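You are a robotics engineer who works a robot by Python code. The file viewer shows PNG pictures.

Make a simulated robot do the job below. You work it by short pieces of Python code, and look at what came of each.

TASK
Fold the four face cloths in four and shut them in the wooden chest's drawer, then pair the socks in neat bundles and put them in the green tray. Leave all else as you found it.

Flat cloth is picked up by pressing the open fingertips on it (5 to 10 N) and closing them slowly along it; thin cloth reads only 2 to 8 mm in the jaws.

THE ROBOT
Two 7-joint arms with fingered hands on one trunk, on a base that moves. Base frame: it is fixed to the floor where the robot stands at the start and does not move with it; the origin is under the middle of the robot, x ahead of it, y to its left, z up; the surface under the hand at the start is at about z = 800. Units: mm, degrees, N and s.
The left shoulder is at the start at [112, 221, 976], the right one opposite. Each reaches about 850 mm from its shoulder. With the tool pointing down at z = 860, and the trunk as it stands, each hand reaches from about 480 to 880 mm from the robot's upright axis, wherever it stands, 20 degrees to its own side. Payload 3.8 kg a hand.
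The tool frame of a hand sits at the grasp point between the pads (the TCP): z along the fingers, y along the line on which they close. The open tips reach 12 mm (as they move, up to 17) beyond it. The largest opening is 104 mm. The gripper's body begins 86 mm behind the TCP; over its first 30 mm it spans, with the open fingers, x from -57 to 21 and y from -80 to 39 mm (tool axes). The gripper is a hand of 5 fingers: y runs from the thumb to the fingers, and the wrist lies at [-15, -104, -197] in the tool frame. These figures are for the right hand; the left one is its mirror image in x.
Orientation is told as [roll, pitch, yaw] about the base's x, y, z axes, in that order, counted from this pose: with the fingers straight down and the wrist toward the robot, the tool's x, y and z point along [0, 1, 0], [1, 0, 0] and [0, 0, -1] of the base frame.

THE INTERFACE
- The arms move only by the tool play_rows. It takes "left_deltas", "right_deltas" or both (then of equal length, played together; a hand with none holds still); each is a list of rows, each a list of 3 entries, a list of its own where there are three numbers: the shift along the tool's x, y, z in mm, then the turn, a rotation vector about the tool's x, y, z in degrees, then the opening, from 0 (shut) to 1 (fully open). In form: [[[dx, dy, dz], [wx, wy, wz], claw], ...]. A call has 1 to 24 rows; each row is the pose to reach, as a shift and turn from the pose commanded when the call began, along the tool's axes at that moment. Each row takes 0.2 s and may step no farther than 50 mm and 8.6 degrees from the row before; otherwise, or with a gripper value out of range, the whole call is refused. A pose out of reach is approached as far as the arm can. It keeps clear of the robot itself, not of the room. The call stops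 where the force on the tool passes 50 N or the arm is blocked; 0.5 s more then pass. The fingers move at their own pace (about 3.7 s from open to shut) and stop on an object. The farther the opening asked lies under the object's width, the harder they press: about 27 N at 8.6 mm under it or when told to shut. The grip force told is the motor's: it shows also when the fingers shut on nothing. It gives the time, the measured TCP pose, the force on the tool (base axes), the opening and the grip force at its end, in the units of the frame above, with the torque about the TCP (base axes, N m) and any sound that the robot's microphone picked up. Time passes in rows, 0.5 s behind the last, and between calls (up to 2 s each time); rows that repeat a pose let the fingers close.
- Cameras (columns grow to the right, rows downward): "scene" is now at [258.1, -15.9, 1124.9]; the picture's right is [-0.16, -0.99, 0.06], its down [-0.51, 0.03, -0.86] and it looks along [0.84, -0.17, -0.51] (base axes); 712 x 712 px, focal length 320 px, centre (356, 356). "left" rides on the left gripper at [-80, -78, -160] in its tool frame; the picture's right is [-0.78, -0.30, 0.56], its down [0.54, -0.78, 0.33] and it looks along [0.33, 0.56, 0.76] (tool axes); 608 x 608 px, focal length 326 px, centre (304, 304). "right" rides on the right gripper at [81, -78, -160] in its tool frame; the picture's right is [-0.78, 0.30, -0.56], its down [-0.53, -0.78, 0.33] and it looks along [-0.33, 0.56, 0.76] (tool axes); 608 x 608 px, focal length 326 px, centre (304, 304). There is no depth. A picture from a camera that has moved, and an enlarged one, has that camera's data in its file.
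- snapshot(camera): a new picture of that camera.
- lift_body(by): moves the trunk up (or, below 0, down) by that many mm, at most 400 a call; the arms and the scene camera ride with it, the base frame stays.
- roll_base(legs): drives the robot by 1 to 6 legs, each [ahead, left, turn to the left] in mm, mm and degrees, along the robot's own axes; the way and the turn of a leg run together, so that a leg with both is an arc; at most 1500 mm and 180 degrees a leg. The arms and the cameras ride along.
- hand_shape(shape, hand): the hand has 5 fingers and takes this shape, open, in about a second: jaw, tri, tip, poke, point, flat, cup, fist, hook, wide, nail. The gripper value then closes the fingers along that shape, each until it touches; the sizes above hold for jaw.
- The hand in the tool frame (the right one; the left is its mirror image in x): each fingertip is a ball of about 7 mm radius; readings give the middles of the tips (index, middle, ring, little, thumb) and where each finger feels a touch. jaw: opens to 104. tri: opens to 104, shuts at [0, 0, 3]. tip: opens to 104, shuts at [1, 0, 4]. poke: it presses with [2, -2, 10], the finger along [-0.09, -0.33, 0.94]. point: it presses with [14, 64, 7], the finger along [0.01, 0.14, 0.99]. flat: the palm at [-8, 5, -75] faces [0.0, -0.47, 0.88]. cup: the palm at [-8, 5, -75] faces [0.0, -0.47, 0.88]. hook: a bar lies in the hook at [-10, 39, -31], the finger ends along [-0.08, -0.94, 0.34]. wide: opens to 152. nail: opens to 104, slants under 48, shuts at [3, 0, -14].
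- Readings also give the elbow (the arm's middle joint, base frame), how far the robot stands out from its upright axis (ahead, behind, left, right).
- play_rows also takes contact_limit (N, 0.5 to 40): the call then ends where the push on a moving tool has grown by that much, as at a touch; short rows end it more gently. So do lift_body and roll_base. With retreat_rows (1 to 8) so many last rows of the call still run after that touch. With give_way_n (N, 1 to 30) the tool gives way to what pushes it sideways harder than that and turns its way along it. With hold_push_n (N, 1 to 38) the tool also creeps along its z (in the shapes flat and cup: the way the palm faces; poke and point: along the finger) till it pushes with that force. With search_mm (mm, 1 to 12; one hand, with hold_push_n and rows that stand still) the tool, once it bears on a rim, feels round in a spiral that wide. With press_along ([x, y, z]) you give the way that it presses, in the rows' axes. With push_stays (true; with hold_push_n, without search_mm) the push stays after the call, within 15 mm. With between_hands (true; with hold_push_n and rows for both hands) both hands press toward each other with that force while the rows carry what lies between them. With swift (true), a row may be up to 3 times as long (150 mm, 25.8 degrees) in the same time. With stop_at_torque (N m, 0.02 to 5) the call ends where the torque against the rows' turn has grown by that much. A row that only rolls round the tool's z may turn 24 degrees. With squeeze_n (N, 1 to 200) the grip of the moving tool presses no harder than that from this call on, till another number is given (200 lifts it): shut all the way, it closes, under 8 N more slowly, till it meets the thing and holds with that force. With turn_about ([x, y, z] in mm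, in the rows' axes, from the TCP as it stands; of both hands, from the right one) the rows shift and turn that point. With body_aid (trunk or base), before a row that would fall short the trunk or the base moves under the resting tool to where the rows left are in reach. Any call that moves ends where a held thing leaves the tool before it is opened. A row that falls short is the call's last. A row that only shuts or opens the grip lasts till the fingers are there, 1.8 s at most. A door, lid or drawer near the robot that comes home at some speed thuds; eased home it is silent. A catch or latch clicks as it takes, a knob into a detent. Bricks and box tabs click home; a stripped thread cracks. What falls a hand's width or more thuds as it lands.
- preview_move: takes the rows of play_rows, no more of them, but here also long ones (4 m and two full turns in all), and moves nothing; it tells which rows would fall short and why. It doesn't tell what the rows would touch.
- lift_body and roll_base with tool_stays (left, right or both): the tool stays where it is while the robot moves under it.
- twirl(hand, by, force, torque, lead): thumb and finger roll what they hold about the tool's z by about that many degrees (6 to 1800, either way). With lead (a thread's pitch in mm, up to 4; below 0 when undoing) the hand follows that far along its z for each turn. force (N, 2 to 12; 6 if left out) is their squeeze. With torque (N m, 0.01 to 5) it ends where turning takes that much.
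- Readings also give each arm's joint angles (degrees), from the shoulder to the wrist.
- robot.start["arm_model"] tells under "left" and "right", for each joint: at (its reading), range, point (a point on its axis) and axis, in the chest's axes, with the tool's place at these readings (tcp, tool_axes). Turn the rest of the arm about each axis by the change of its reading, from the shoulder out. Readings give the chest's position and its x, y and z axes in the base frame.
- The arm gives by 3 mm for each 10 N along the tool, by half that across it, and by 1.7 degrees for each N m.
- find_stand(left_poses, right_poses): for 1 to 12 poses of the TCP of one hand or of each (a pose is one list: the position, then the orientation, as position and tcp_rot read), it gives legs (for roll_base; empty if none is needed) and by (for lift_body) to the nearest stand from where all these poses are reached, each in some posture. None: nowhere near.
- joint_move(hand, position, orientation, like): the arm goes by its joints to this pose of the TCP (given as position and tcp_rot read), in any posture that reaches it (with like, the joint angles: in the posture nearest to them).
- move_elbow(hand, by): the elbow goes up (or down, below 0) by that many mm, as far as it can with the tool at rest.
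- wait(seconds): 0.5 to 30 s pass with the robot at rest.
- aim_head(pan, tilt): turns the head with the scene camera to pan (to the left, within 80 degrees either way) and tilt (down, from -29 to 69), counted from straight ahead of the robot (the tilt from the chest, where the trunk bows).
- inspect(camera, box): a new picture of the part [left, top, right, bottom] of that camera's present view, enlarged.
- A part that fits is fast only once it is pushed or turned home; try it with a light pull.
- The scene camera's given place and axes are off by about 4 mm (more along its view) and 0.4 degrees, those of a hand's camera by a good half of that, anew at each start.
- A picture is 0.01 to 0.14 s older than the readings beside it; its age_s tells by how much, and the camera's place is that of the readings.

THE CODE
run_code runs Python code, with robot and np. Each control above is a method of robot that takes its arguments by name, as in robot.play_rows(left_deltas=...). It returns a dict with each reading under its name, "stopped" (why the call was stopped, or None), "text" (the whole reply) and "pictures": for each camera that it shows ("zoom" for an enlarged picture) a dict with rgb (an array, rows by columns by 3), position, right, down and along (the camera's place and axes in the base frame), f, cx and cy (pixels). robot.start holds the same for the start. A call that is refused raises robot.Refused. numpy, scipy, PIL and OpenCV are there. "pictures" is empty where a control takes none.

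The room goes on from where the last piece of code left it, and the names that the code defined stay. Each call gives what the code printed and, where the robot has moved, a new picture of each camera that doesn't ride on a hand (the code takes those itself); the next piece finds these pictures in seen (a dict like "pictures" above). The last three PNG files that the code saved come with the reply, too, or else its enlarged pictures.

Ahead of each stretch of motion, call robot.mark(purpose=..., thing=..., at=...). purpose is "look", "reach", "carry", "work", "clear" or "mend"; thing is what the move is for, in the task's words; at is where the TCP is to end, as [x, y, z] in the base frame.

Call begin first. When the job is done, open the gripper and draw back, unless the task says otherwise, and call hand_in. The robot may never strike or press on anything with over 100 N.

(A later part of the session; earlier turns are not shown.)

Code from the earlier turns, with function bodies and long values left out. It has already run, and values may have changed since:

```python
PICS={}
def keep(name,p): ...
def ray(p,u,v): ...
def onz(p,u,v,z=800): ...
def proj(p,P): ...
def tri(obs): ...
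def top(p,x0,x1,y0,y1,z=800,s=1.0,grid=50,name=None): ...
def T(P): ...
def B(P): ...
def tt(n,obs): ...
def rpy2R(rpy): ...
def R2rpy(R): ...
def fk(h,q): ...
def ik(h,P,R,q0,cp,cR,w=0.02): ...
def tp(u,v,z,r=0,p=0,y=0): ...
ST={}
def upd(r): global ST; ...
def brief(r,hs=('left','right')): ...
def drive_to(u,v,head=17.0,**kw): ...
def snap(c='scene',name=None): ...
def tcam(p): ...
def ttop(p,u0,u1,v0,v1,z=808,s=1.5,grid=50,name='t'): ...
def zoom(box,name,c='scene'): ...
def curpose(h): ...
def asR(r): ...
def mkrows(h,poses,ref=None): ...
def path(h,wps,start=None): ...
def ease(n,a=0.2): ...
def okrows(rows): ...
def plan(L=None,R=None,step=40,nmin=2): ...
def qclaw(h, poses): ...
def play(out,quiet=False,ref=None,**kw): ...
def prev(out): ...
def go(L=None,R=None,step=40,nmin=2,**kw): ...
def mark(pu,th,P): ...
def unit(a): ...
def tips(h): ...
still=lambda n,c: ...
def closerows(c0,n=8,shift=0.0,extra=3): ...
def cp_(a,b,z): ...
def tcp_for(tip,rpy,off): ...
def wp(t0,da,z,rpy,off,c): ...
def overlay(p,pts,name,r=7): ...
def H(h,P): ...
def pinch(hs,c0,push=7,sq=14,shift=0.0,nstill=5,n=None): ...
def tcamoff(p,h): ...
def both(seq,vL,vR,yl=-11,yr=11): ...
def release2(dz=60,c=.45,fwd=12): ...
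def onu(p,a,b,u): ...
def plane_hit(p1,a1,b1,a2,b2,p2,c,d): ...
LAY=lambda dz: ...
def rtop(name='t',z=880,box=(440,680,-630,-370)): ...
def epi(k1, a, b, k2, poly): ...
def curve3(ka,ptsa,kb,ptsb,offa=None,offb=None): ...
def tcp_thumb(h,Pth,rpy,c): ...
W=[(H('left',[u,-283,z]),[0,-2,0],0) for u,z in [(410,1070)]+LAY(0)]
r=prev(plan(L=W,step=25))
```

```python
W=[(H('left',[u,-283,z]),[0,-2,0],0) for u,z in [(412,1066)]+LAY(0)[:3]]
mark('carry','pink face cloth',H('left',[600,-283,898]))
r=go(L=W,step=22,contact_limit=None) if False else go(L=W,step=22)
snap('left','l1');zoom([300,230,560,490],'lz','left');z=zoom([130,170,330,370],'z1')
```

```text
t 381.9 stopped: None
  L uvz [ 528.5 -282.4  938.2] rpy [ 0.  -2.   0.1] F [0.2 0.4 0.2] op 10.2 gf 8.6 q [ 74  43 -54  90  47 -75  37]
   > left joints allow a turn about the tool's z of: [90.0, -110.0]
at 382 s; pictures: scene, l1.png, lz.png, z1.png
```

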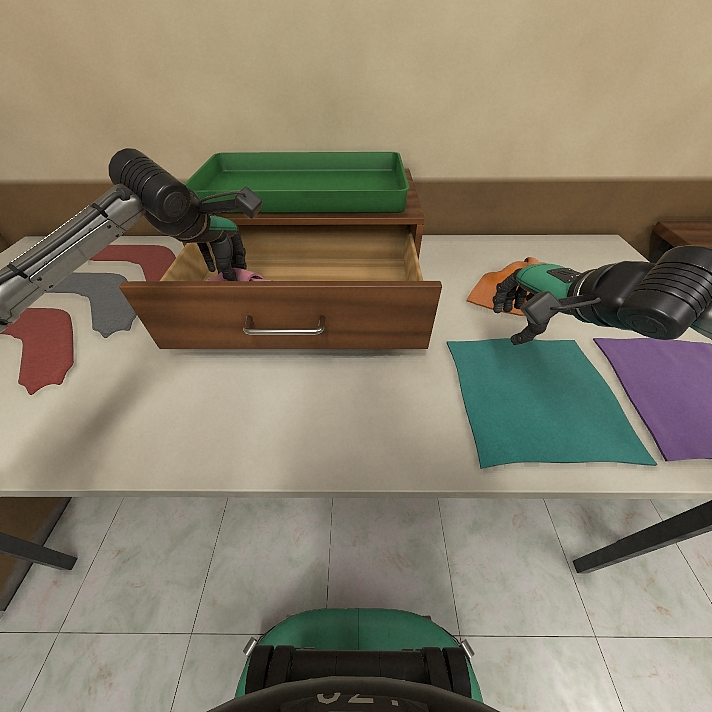

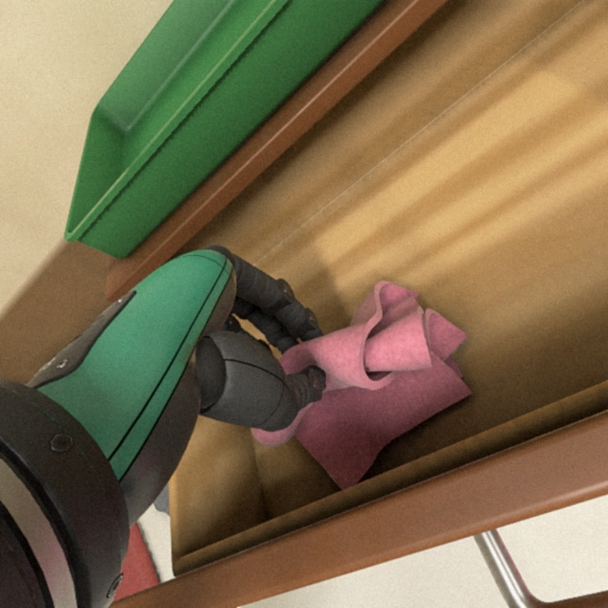

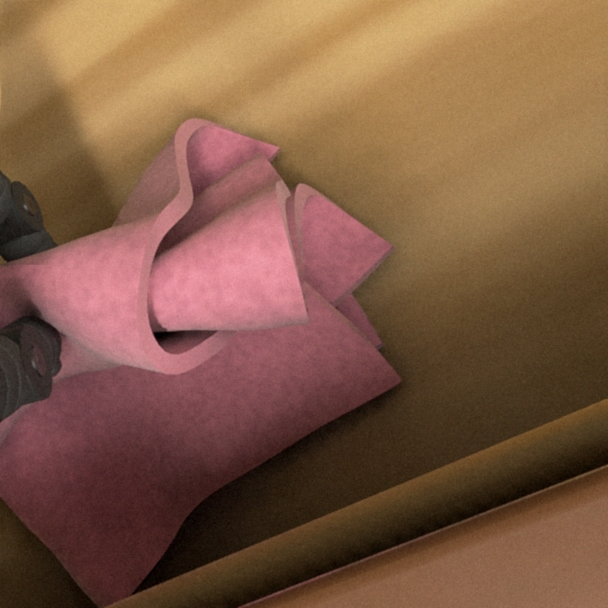

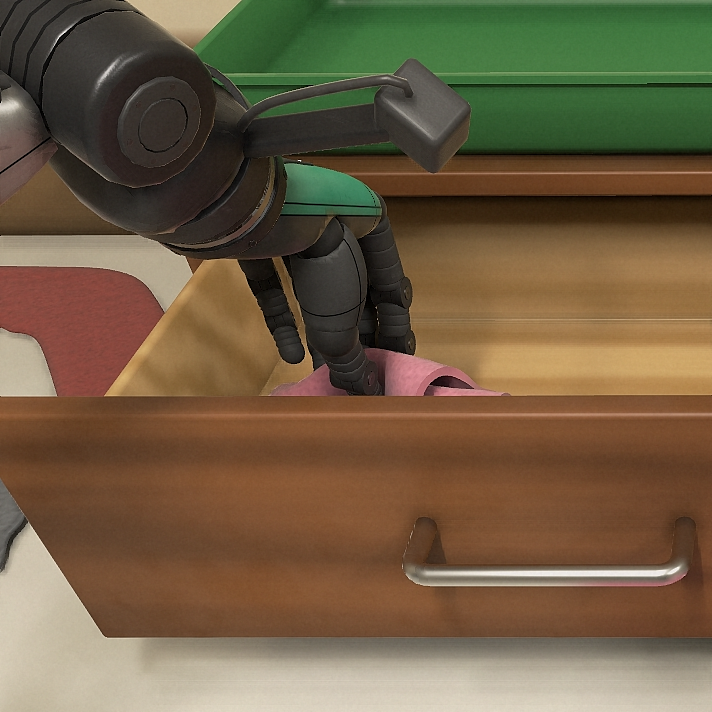

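```python
W=[(H('left',[u,-283,z]),[0,-2,0],0) for u,z in LAY(0)[3:]]
r=go(L=W,step=20)
snap('left','l1');zoom([230,260,530,560],'lz','left')
ttop(tcamoff(PICS['l1'],'left'),430,700,-460,-160,z=878,s=2.5,grid=20,name='t1')
```

```text
t 383.5 stopped: None
  L uvz [ 598.6 -282.4  898.2] rpy [ 0.  -1.9  0. ] F [-0.2  0.2  0.5] op 10.2 gf 9.2 q [ 76  31 -56  65  45 -66  28]
   > left joints allow a turn about the tool's z of: [50.0, -70.0]
at 384 s; pictures: scene, l1.png, lz.png, t1.png
```

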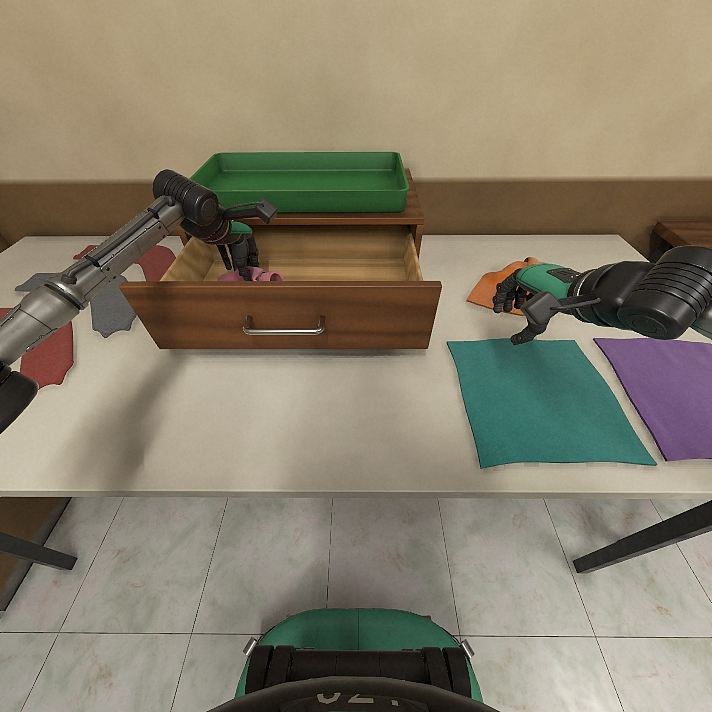

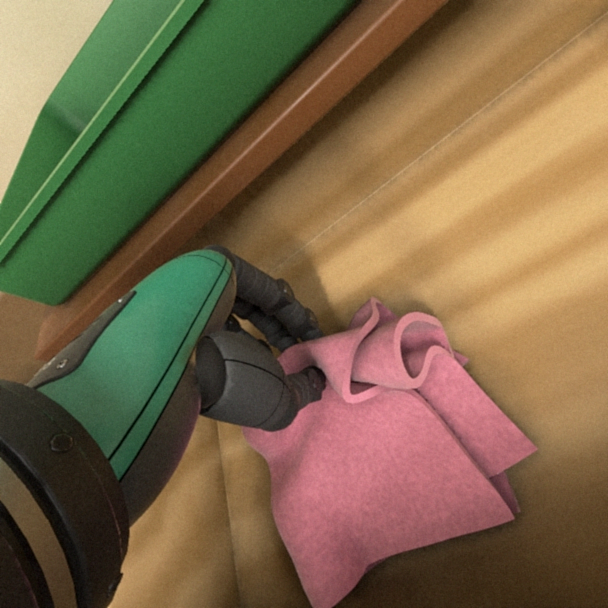

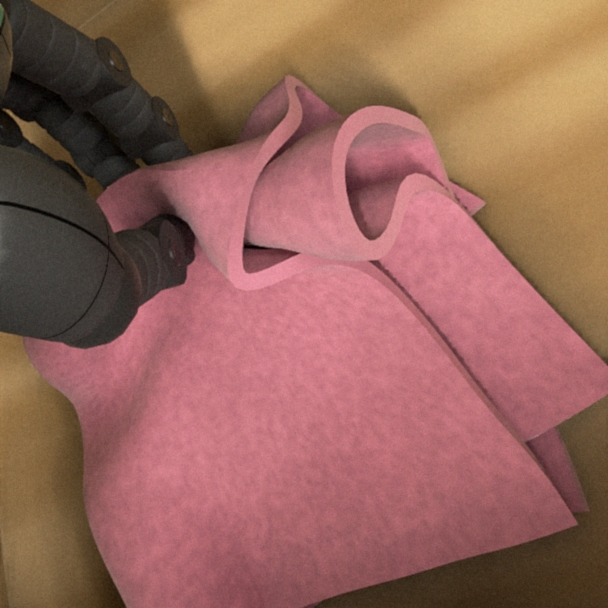

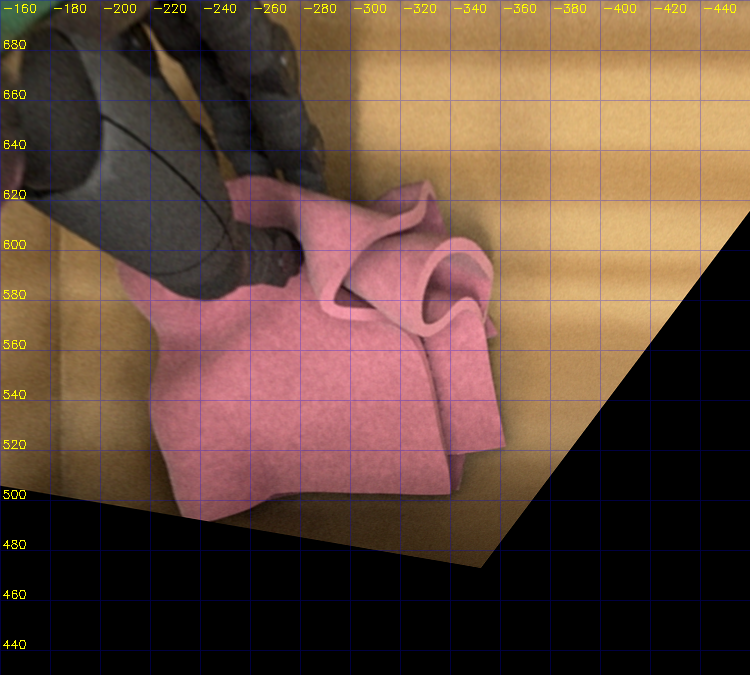

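```python
W=[(H('left',[u,-283,z]),[0,-2,0],0) for u,z in [(575,925),(535,955),(499,969)]]
mark('mend','pink face cloth',W[-1][0])
r=go(L=W,step=20)
snap('left','l1');zoom([230,230,530,530],'lz','left')
ttop(tcamoff(PICS['l1'],'left'),430,700,-460,-160,z=870,s=2.5,grid=20,name='t1')
```

```text
t 385.8 stopped: None
  L uvz [ 498.  -281.2  968.4] rpy [ 0.  -2.   0.1] F [ 0.3  0.4 -0.1] op 10.2 gf 9.2 q [ 74  47 -52  98  49 -80  40]
   > left joints allow a turn about the tool's z of: [110.0, -130.0]
at 386 s; pictures: scene, l1.png, lz.png, t1.png
```

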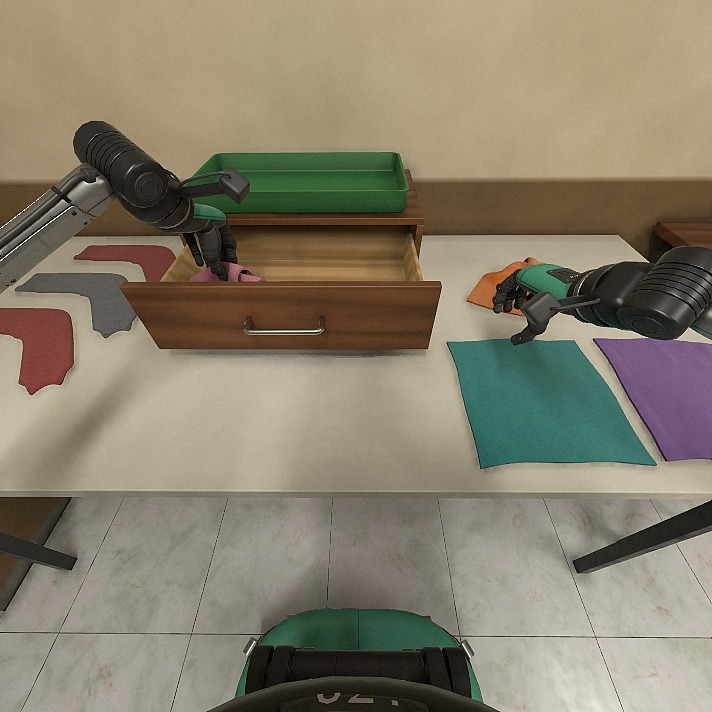

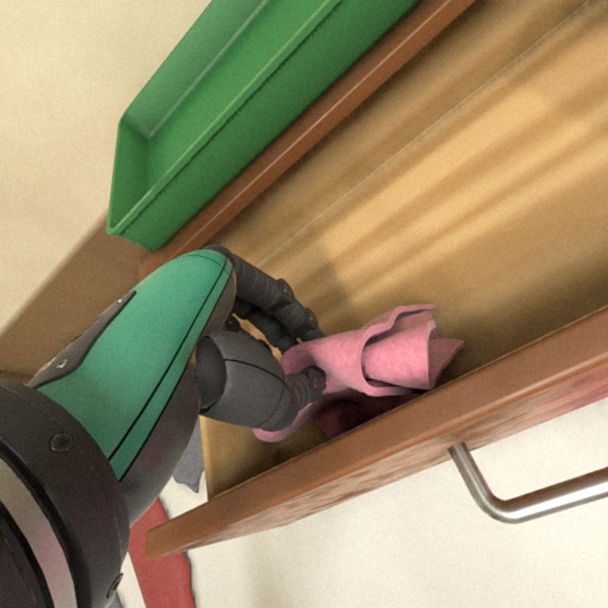

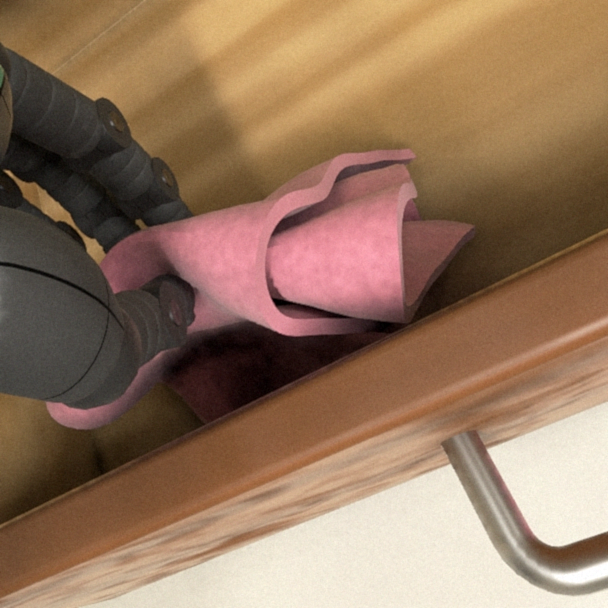

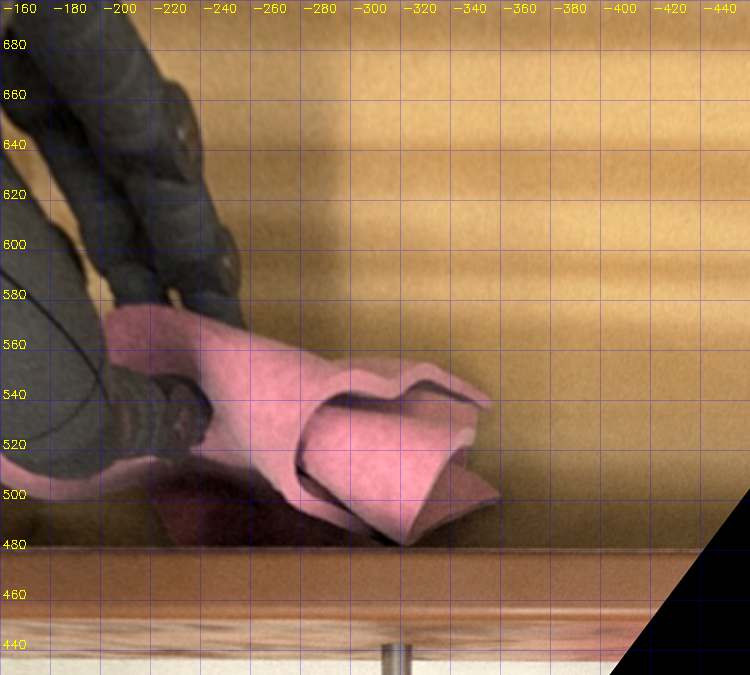

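```python
W=[(H('left',[492,-283,968]),[0,18,0],0)]
pln=plan(L=W,step=25);r=prev(pln)
if 'every row' in r['text']:
    r=play(pln)
    snap('left','l1');zoom([230,230,530,530],'lz','left')
    ttop(tcamoff(PICS['l1'],'left'),430,700,-460,-160,z=870,s=2.5,grid=20,name='t1')
```

```text
preview: every row is in reach
left fingertips at the last pose, as now bent (base frame): [[564.0, -130.0, 962.0], [560.0, -112.0, 962.0], [551.0, -98.0, 965.0], [552.0, -82.0, 977.0], [544.0, -126.0, 969.0]]
t 387.8 stopped: None
  L uvz [ 491.  -282.2  968.8] rpy [-0.2 17.9 -0.3] F [0.  0.4 0.3] op 9.9 gf 8.8 q [ 82  36 -53  78  59 -96  30]
   > left joints allow a turn about the tool's z of: [70.0, -90.0]
at 388 s; pictures: scene, l1.png, lz.png, t1.png
```

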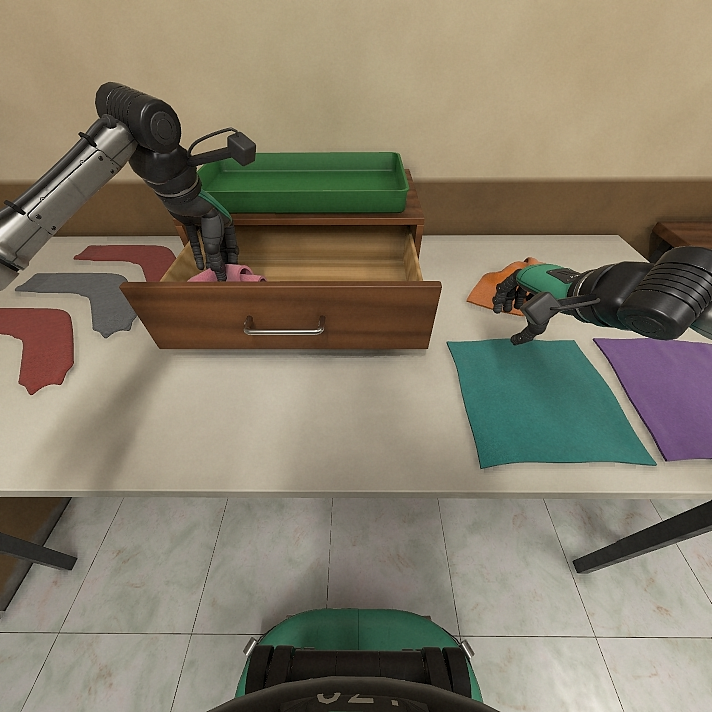

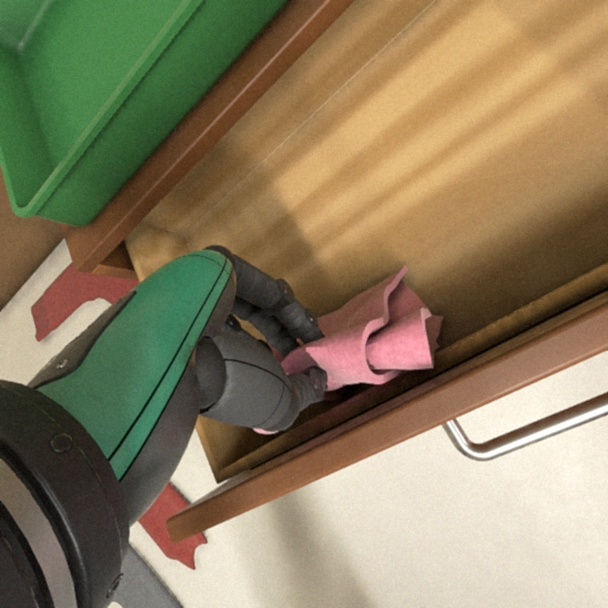

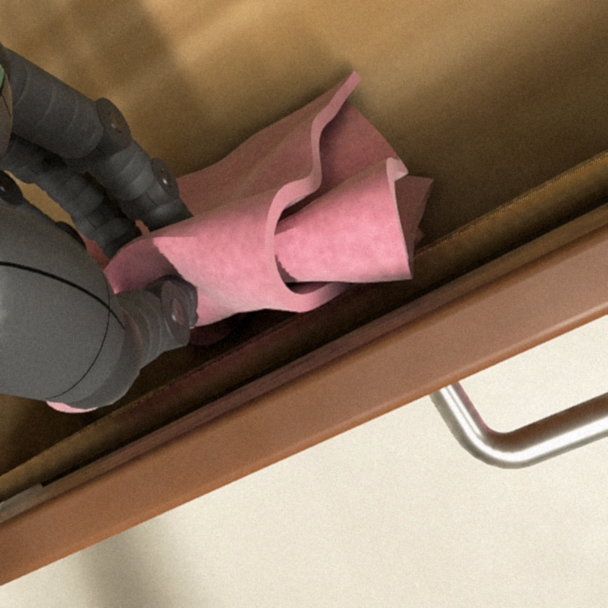

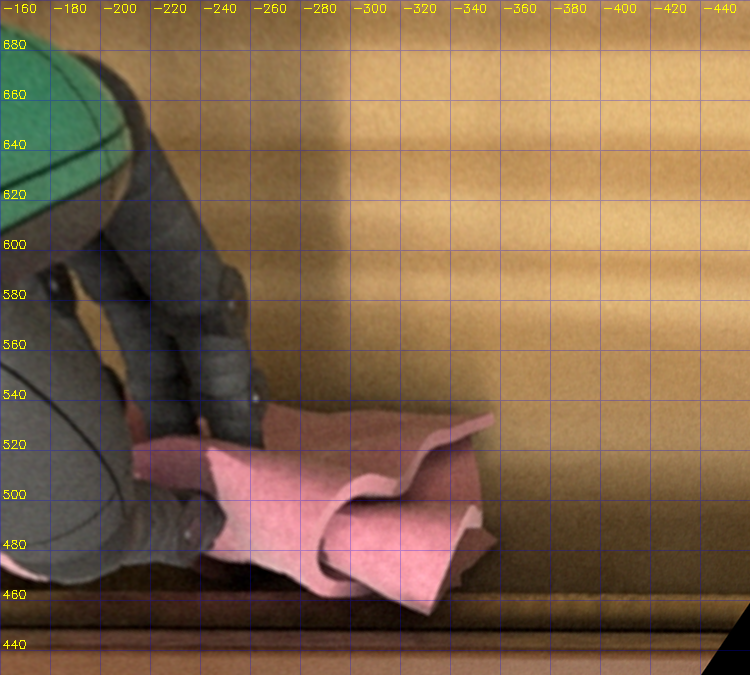

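```python
W=[(H('left',[u,-283,z]),[0,p_,0],0) for u,z,p_ in [(532,957,14),(572,930,3),(600,907,-8),(612,899,-13)]]
mark('carry','pink face cloth',W[-1][0])
pln=plan(L=W,step=22);r=prev(pln)
if 'every row' in r['text']:
    r=play(pln)
    snap('left','l1');zoom([230,260,560,590],'lz','left')
    ttop(tcamoff(PICS['l1'],'left'),430,700,-460,-160,z=876,s=2.5,grid=20,name='t1')
```

```text
preview: every row is in reach
left fingertips at the last pose, as now bent (base frame): [[680.0, -93.0, 899.0], [676.0, -76.0, 899.0], [666.0, -63.0, 900.0], [661.0, -49.0, 913.0], [659.0, -90.0, 895.0]]
t 390.8 stopped: None
  L uvz [ 611.1 -281.7  898.8] rpy [  0.2 -12.9  -0.2] F [0.1 0.5 0.3] op 10.2 gf 9.0 q [ 72  35 -56  73  37 -56  36]
   > left joints allow a turn about the tool's z of: [70.0, -80.0]
at 391 s; pictures: scene, l1.png, lz.png, t1.png
```

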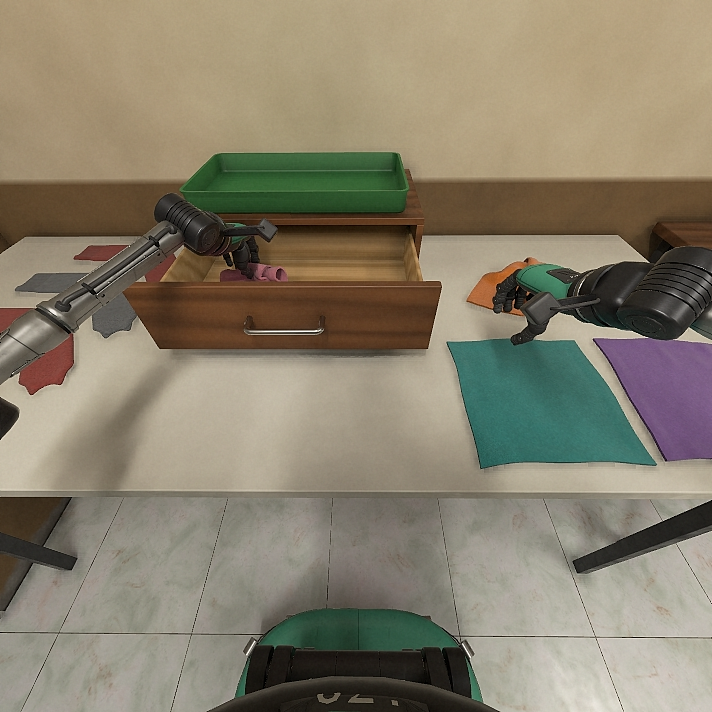

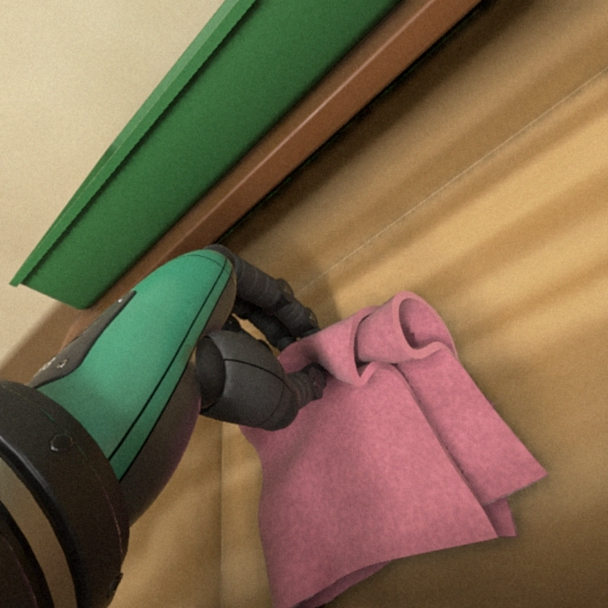

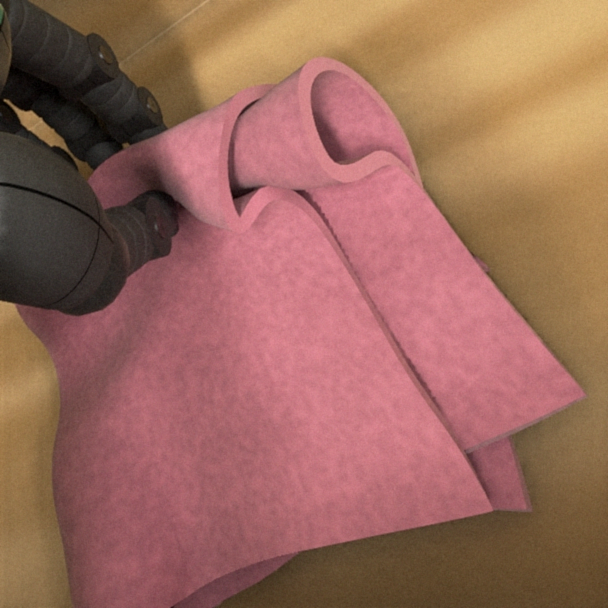

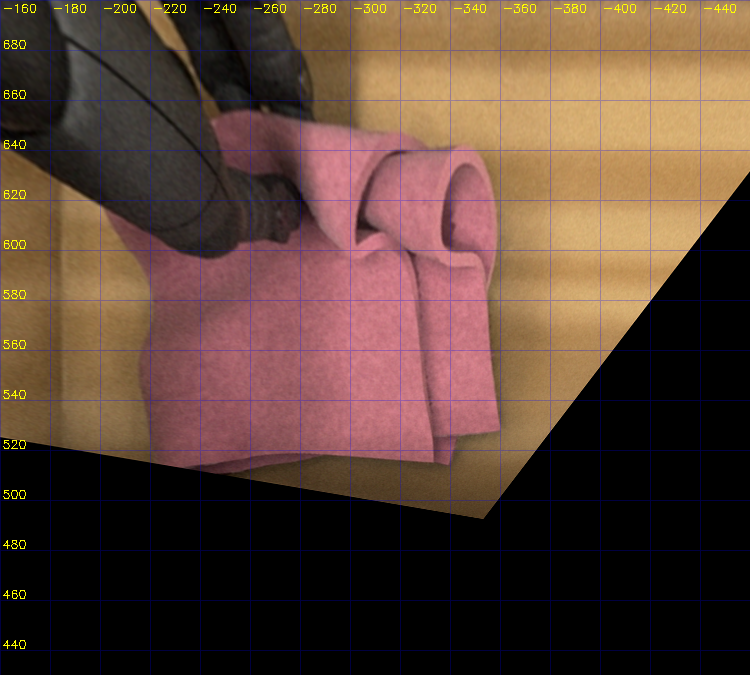

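```python
W=[(H('left',[u,v,z]),[0,p_,0],0) for u,v,z,p_ in [(585,-279,927,-3),(540,-268,968,10),(490,-254,988,18)]]
mark('mend','pink face cloth',W[-1][0])
pln=plan(L=W,step=28);r=prev(pln)
if 'every row' in r['text']:
    r=play(pln)
    snap('left','l1');zoom([230,230,530,530],'lz','left')
    ttop(tcamoff(PICS['l1'],'left'),430,700,-460,-160,z=875,s=2.5,grid=20,name='t1')
```

```text
preview: every row is in reach
left fingertips at the last pose, as now bent (base frame): [[554.0, -103.0, 980.0], [548.0, -86.0, 980.0], [540.0, -72.0, 985.0], [541.0, -55.0, 996.0], [534.0, -100.0, 989.0]]
t 393.0 stopped: None
  L uvz [ 488.8 -253.   987.8] rpy [-0.1 17.7  0.1] F [0.3 0.5 0.1] op 9.9 gf 9.2 q [ 84  40 -52  77  61 -97  28]
   > left joints allow a turn about the tool's z of: [70.0, -90.0]
at 394 s; pictures: scene, l1.png, lz.png, t1.png
```

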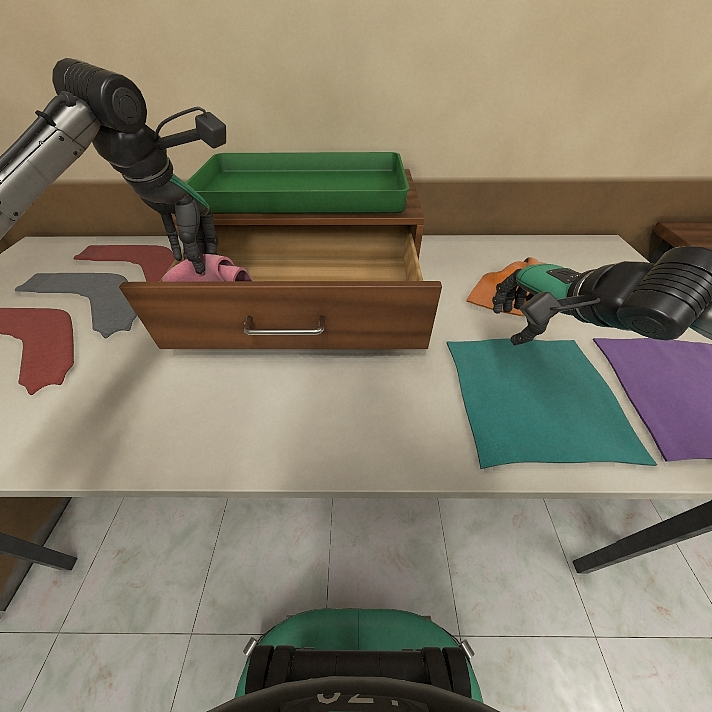

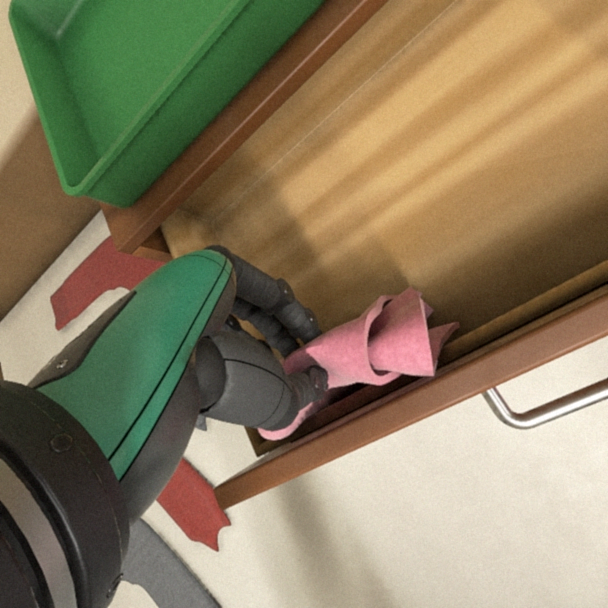

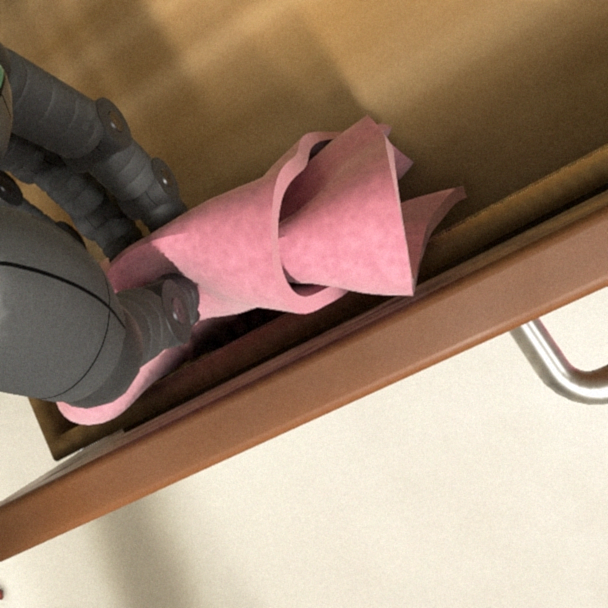

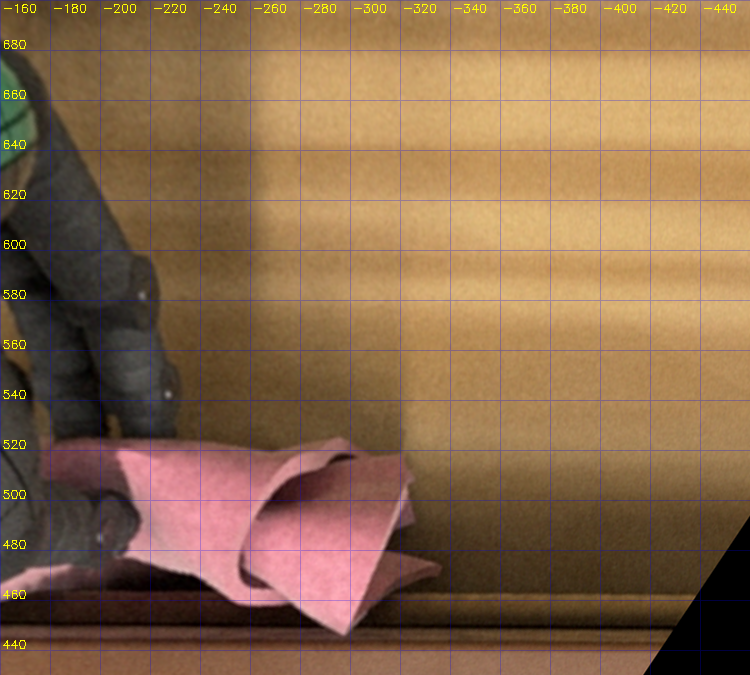

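```python
W=[(H('left',[u,v,z]),[0,p_,0],0) for u,v,z,p_ in [(497,-255,968,18),(534,-266,950,13),(573,-279,926,3),(600,-287,906,-8),(612,-289,899,-13)]]
mark('carry','pink face cloth',W[-1][0])
pln=plan(L=W,step=22);r=prev(pln)
if 'every row' in r['text']:
    r=play(pln)
    snap('left','l1');zoom([230,260,560,590],'lz','left')
    ttop(tcamoff(PICS['l1'],'left'),430,700,-460,-160,z=876,s=2.5,grid=20,name='t1')
```

```text
preview: every row is in reach
left fingertips at the last pose, as now bent (base frame): [[682.0, -99.0, 899.0], [677.0, -83.0, 899.0], [668.0, -69.0, 900.0], [662.0, -55.0, 913.0], [660.0, -97.0, 895.0]]
t 397.1 stopped: None
  L uvz [ 610.  -287.7  898.4] rpy [  0.2 -12.8   0. ] F [0.1 0.6 0.4] op 9.9 gf 8.9 q [ 72  35 -57  73  36 -56  37]
   > left joints allow a turn about the tool's z of: [70.0, -80.0]
at 397 s; pictures: scene, l1.png, lz.png, t1.png
```

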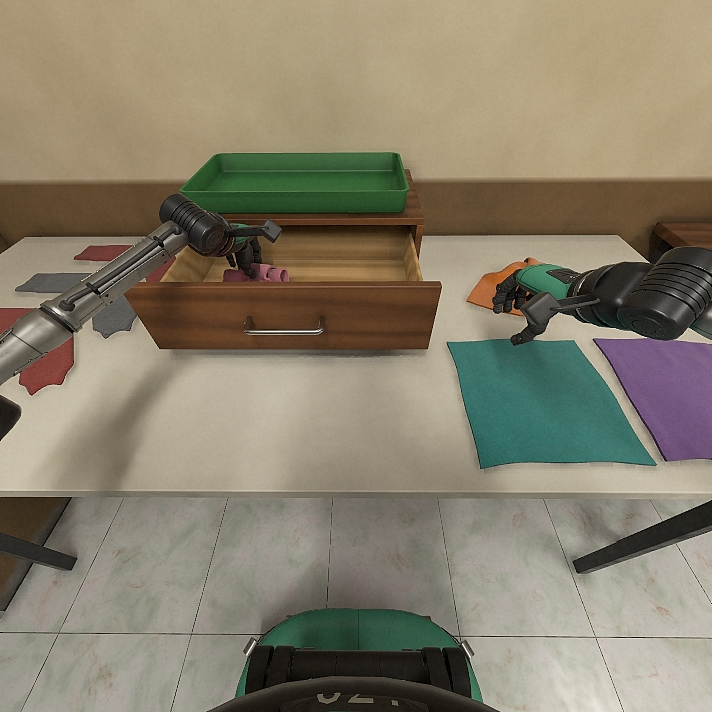

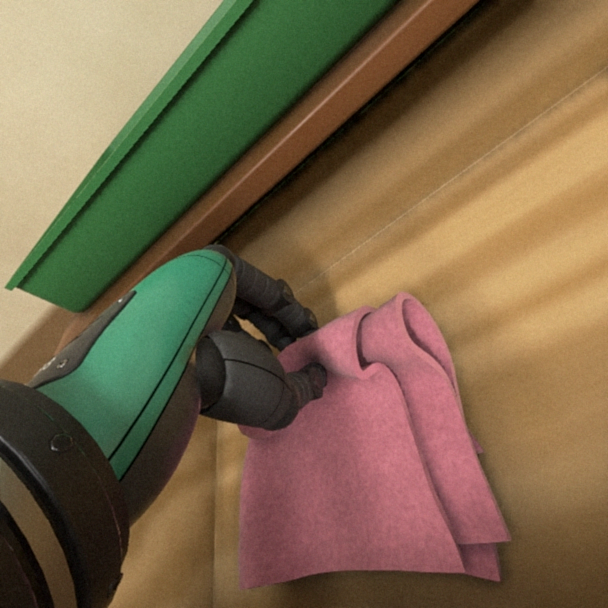

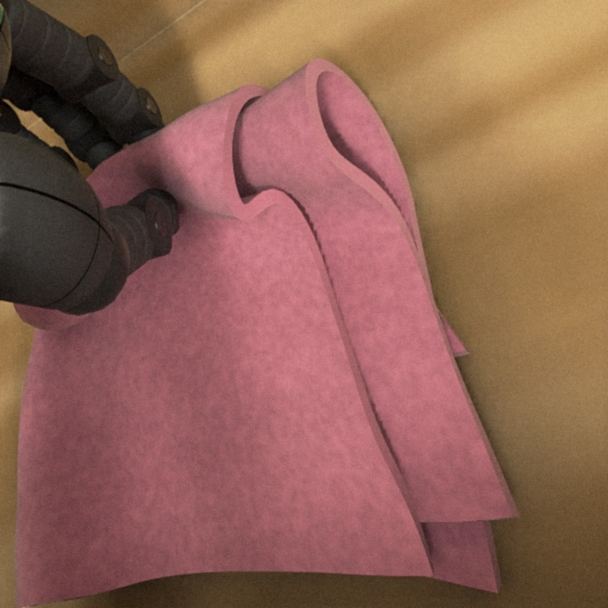

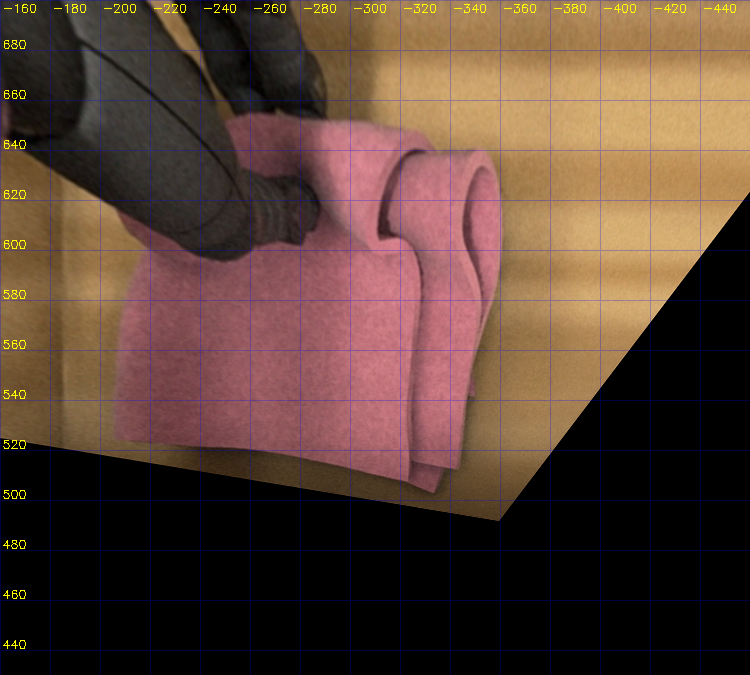

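```python
def letgo(h,v,dz=0,u=612):
    seq=[(u+2,899,-13,.15),(u+5,899,-14,.21),(u+8,899,-15,.27),(u+9,900,-15,.33),(u+7,908,-15,.33),(u-2,926,-15,.33),(u-18,955,-15,.36),(u-34,990,-15,.4),(u-50,1025,-15,.4),(u-62,1050,-15,.4),(u-66,1058,-15,.4)]
    out={h:[(H(h,[a,v,z+dz*(1 if z<930 else 0.4)]),asR([0,p_,0]),c) for a,z,p_,c in seq]}
    return play(out)
mark('clear','pink face cloth',H('left',[546,-289,1058]))
r=letgo('left',-289)
snap('left','l1');zoom([200,230,500,530],'lz','left')
ttop(tcamoff(PICS['l1'],'left'),430,700,-460,-160,z=880,s=2.5,grid=20,name='t1')
```

```text
t 399.7 stopped: None
  L uvz [ 545.  -287.7 1058.2] rpy [  0.2 -15.1  -0.1] F [ 0.4  0.4 -0.1] op 39.4 gf 0.2 q [ 82  44 -51  94  44 -76  39]
   > left joints allow a turn about the tool's z of: [100.0, -120.0]
at 400 s; pictures: scene, l1.png, lz.png, t1.png
```

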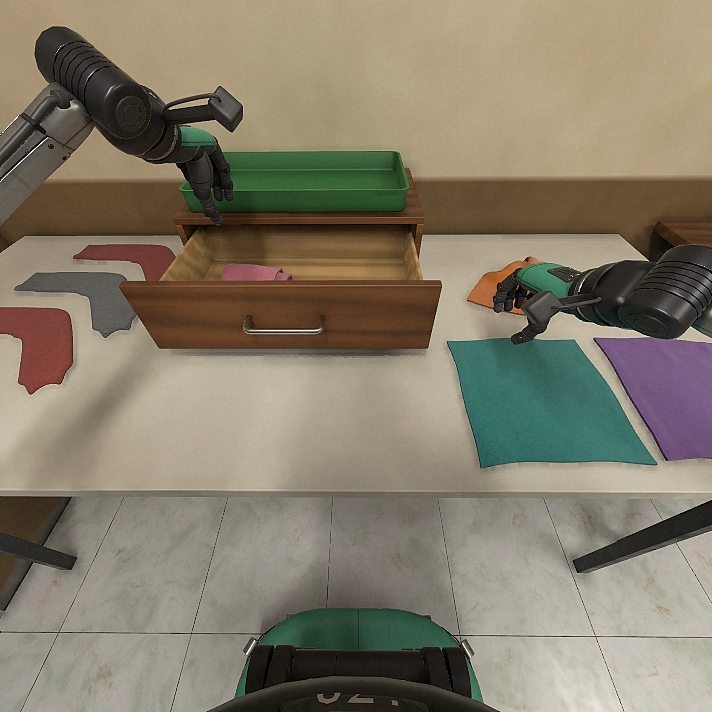

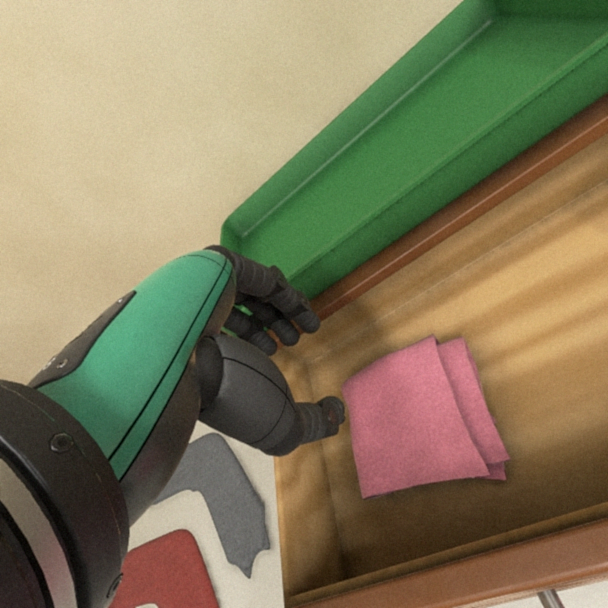

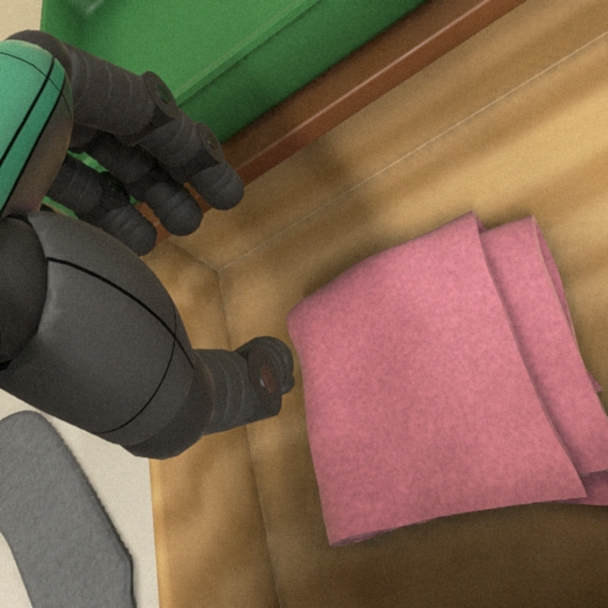

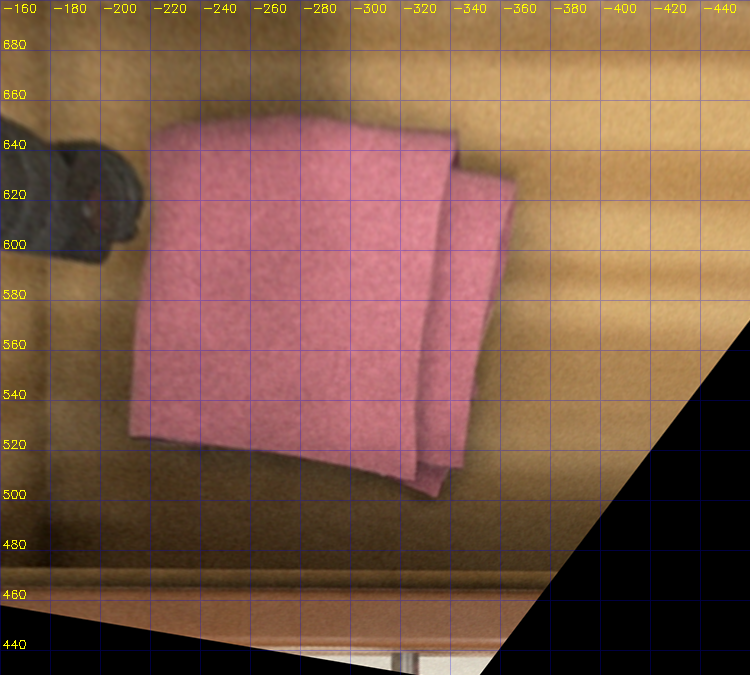

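```python
mark('reach','teal face cloth',[450,-600,1058])
r=drive_to(-215,-810);brief(r)
p=snap('scene','s1');ttop(p,180,560,-1280,-640,z=807.5,s=1.6,grid=20,name='t1')
```

```text
base uv [-223.5 -806.7] 16.9
t 402.4 stopped: None
  L uvz [ 446.6 -595.3 1056.8] rpy [  0.  -15.    0.2] F [0.5 0.5 0.1] op 39.4 gf 0.0 q [ 82  44 -51  94  44 -76  39]
  R uvz [  311.3 -1040.2   930.2] rpy [ -0.2 -15.1  10.1] F [ 0.4 -0.   0.1] op 43.7 gf 0.0 q [ 46  71 -39 126  43 -57  44]
at 402 s; pictures: scene, s1.png, t1.png
```

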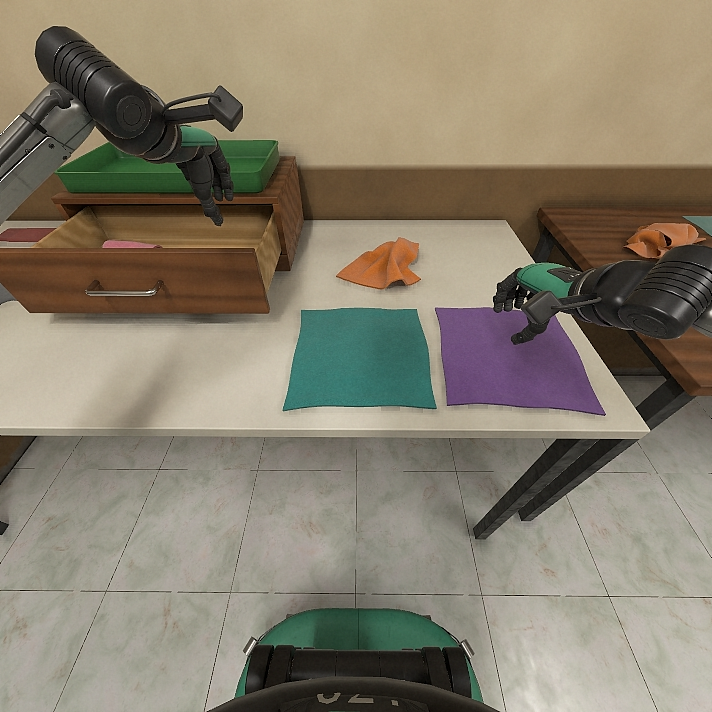

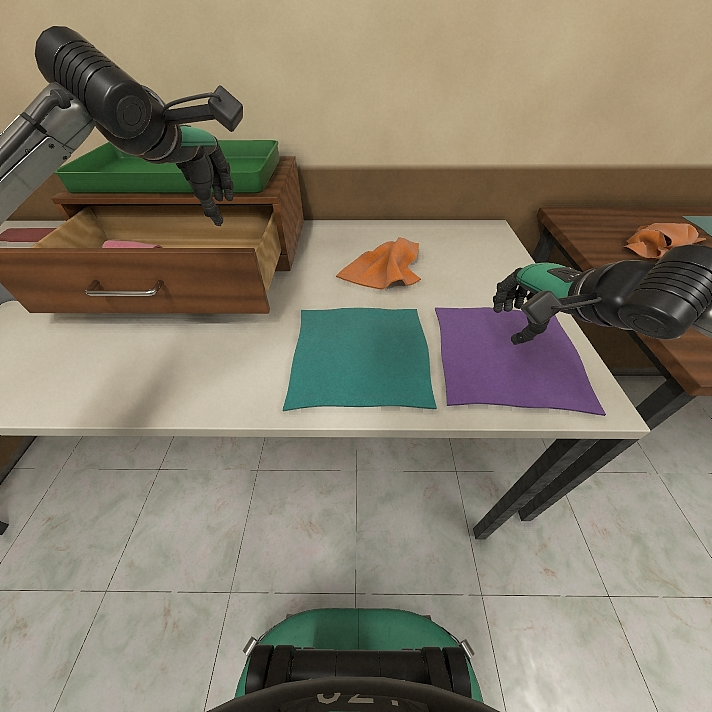

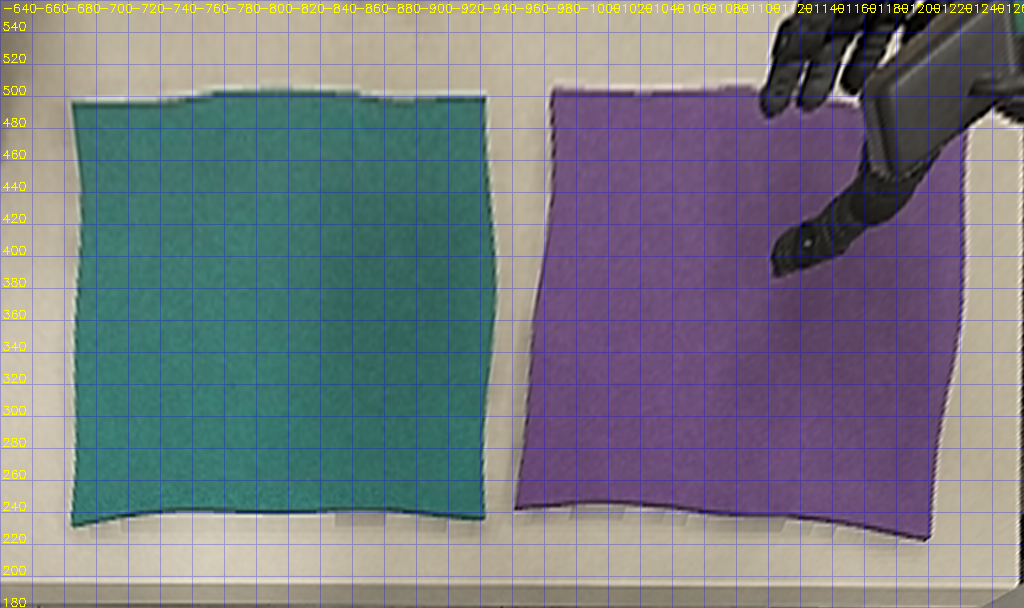

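```python
PL=H('left',[367,-721,825]);PR=H('right',[369,-918,825]);mark('reach','teal face cloth',PL)
pln=plan(L=[([385,-670,1040],[0,-10,-4],.42),(PL+[-8,8,110],[0,-3,-10],.42),(PL+[0,0,14],[0,-2,-11],.42),(PL,[0,-2,-11],.42)],
         R=[(PR+[-20,-45,75],[0,-7,11],.42),(PR+[0,0,14],[0,-2,11],.42),(PR,[0,-2,11],.42)])
r=prev(pln)
if 'every row' in r['text']:
    play(pln)
    r=pinch(['left','right'],.42,push=7,sq=11)
    snap('left','l1');snap('right','r1')
```

```text
preview: every row is in reach
left fingertips at the last pose, as now bent (base frame): [[589.0, -586.0, 823.0], [587.0, -569.0, 823.0], [585.0, -553.0, 827.0], [585.0, -538.0, 839.0], [532.0, -585.0, 822.0]]
right fingertips at the last pose, as now bent (base frame): [[638.0, -744.0, 821.0], [646.0, -759.0, 821.0], [654.0, -774.0, 825.0], [662.0, -785.0, 837.0], [590.0, -776.0, 819.0]]
t 405.6 stopped: None
  L uvz [ 365.3 -720.9  826. ] rpy [  0.   -1.9 -11. ] F [0.2 0.1 0.2] op 39.7 gf 0.0 q [ 64  37 -64  99  35 -69  47]
  R uvz [ 365.9 -909.7  822.6] rpy [ 0.2 -2.  11.1] F [ 0.5 -0.1  0.1] op 43.7 gf 0.1 q [ 56  35 -54  99  32 -70  40]
   > left joints allow a turn about the tool's z of: [120.0, -130.0]
   > right joints allow a turn about the tool's z of: [80.0, -120.0]
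t 410.3 stopped: None
  L uvz [ 366.4 -721.4  816.7] rpy [ -0.1  -2.4 -11. ] F [ 1.2 -1.1  6.6] op 13.3 gf 11.4 q [ 62  36 -64  98  34 -67  47]
  R uvz [ 366.1 -908.4  814.7] rpy [ 0.3 -2.4 11.2] F [0.4 1.8 7.5] op 15.5 gf 11.4 q [ 55  35 -54  98  31 -69  40]
   > left_mean force: [1.15, -0.26, 5.52]
   > right_mean force: [0.2, 1.08, 5.7]
   > left joints allow a turn about the tool's z of: [120.0, -130.0]
   > right joints allow a turn about the tool's z of: [130.0, -120.0]
   left [[-5.5, 12.7, 3.2], [11.2, 13.3, 2.9], [26.2, 9.6, -0.4], [42.0, 10.9, -12.1], [-0.7, -4.1, -0.4]]
   right [[6.0, 14.0, 2.2], [-11.9, 15.3, 2.7], [-28.4, 11.1, -0.4], [-43.0, 12.8, -12.0], [0.3, -6.6, 1.5]]
at 410 s; pictures: scene, l1.png, r1.png
```

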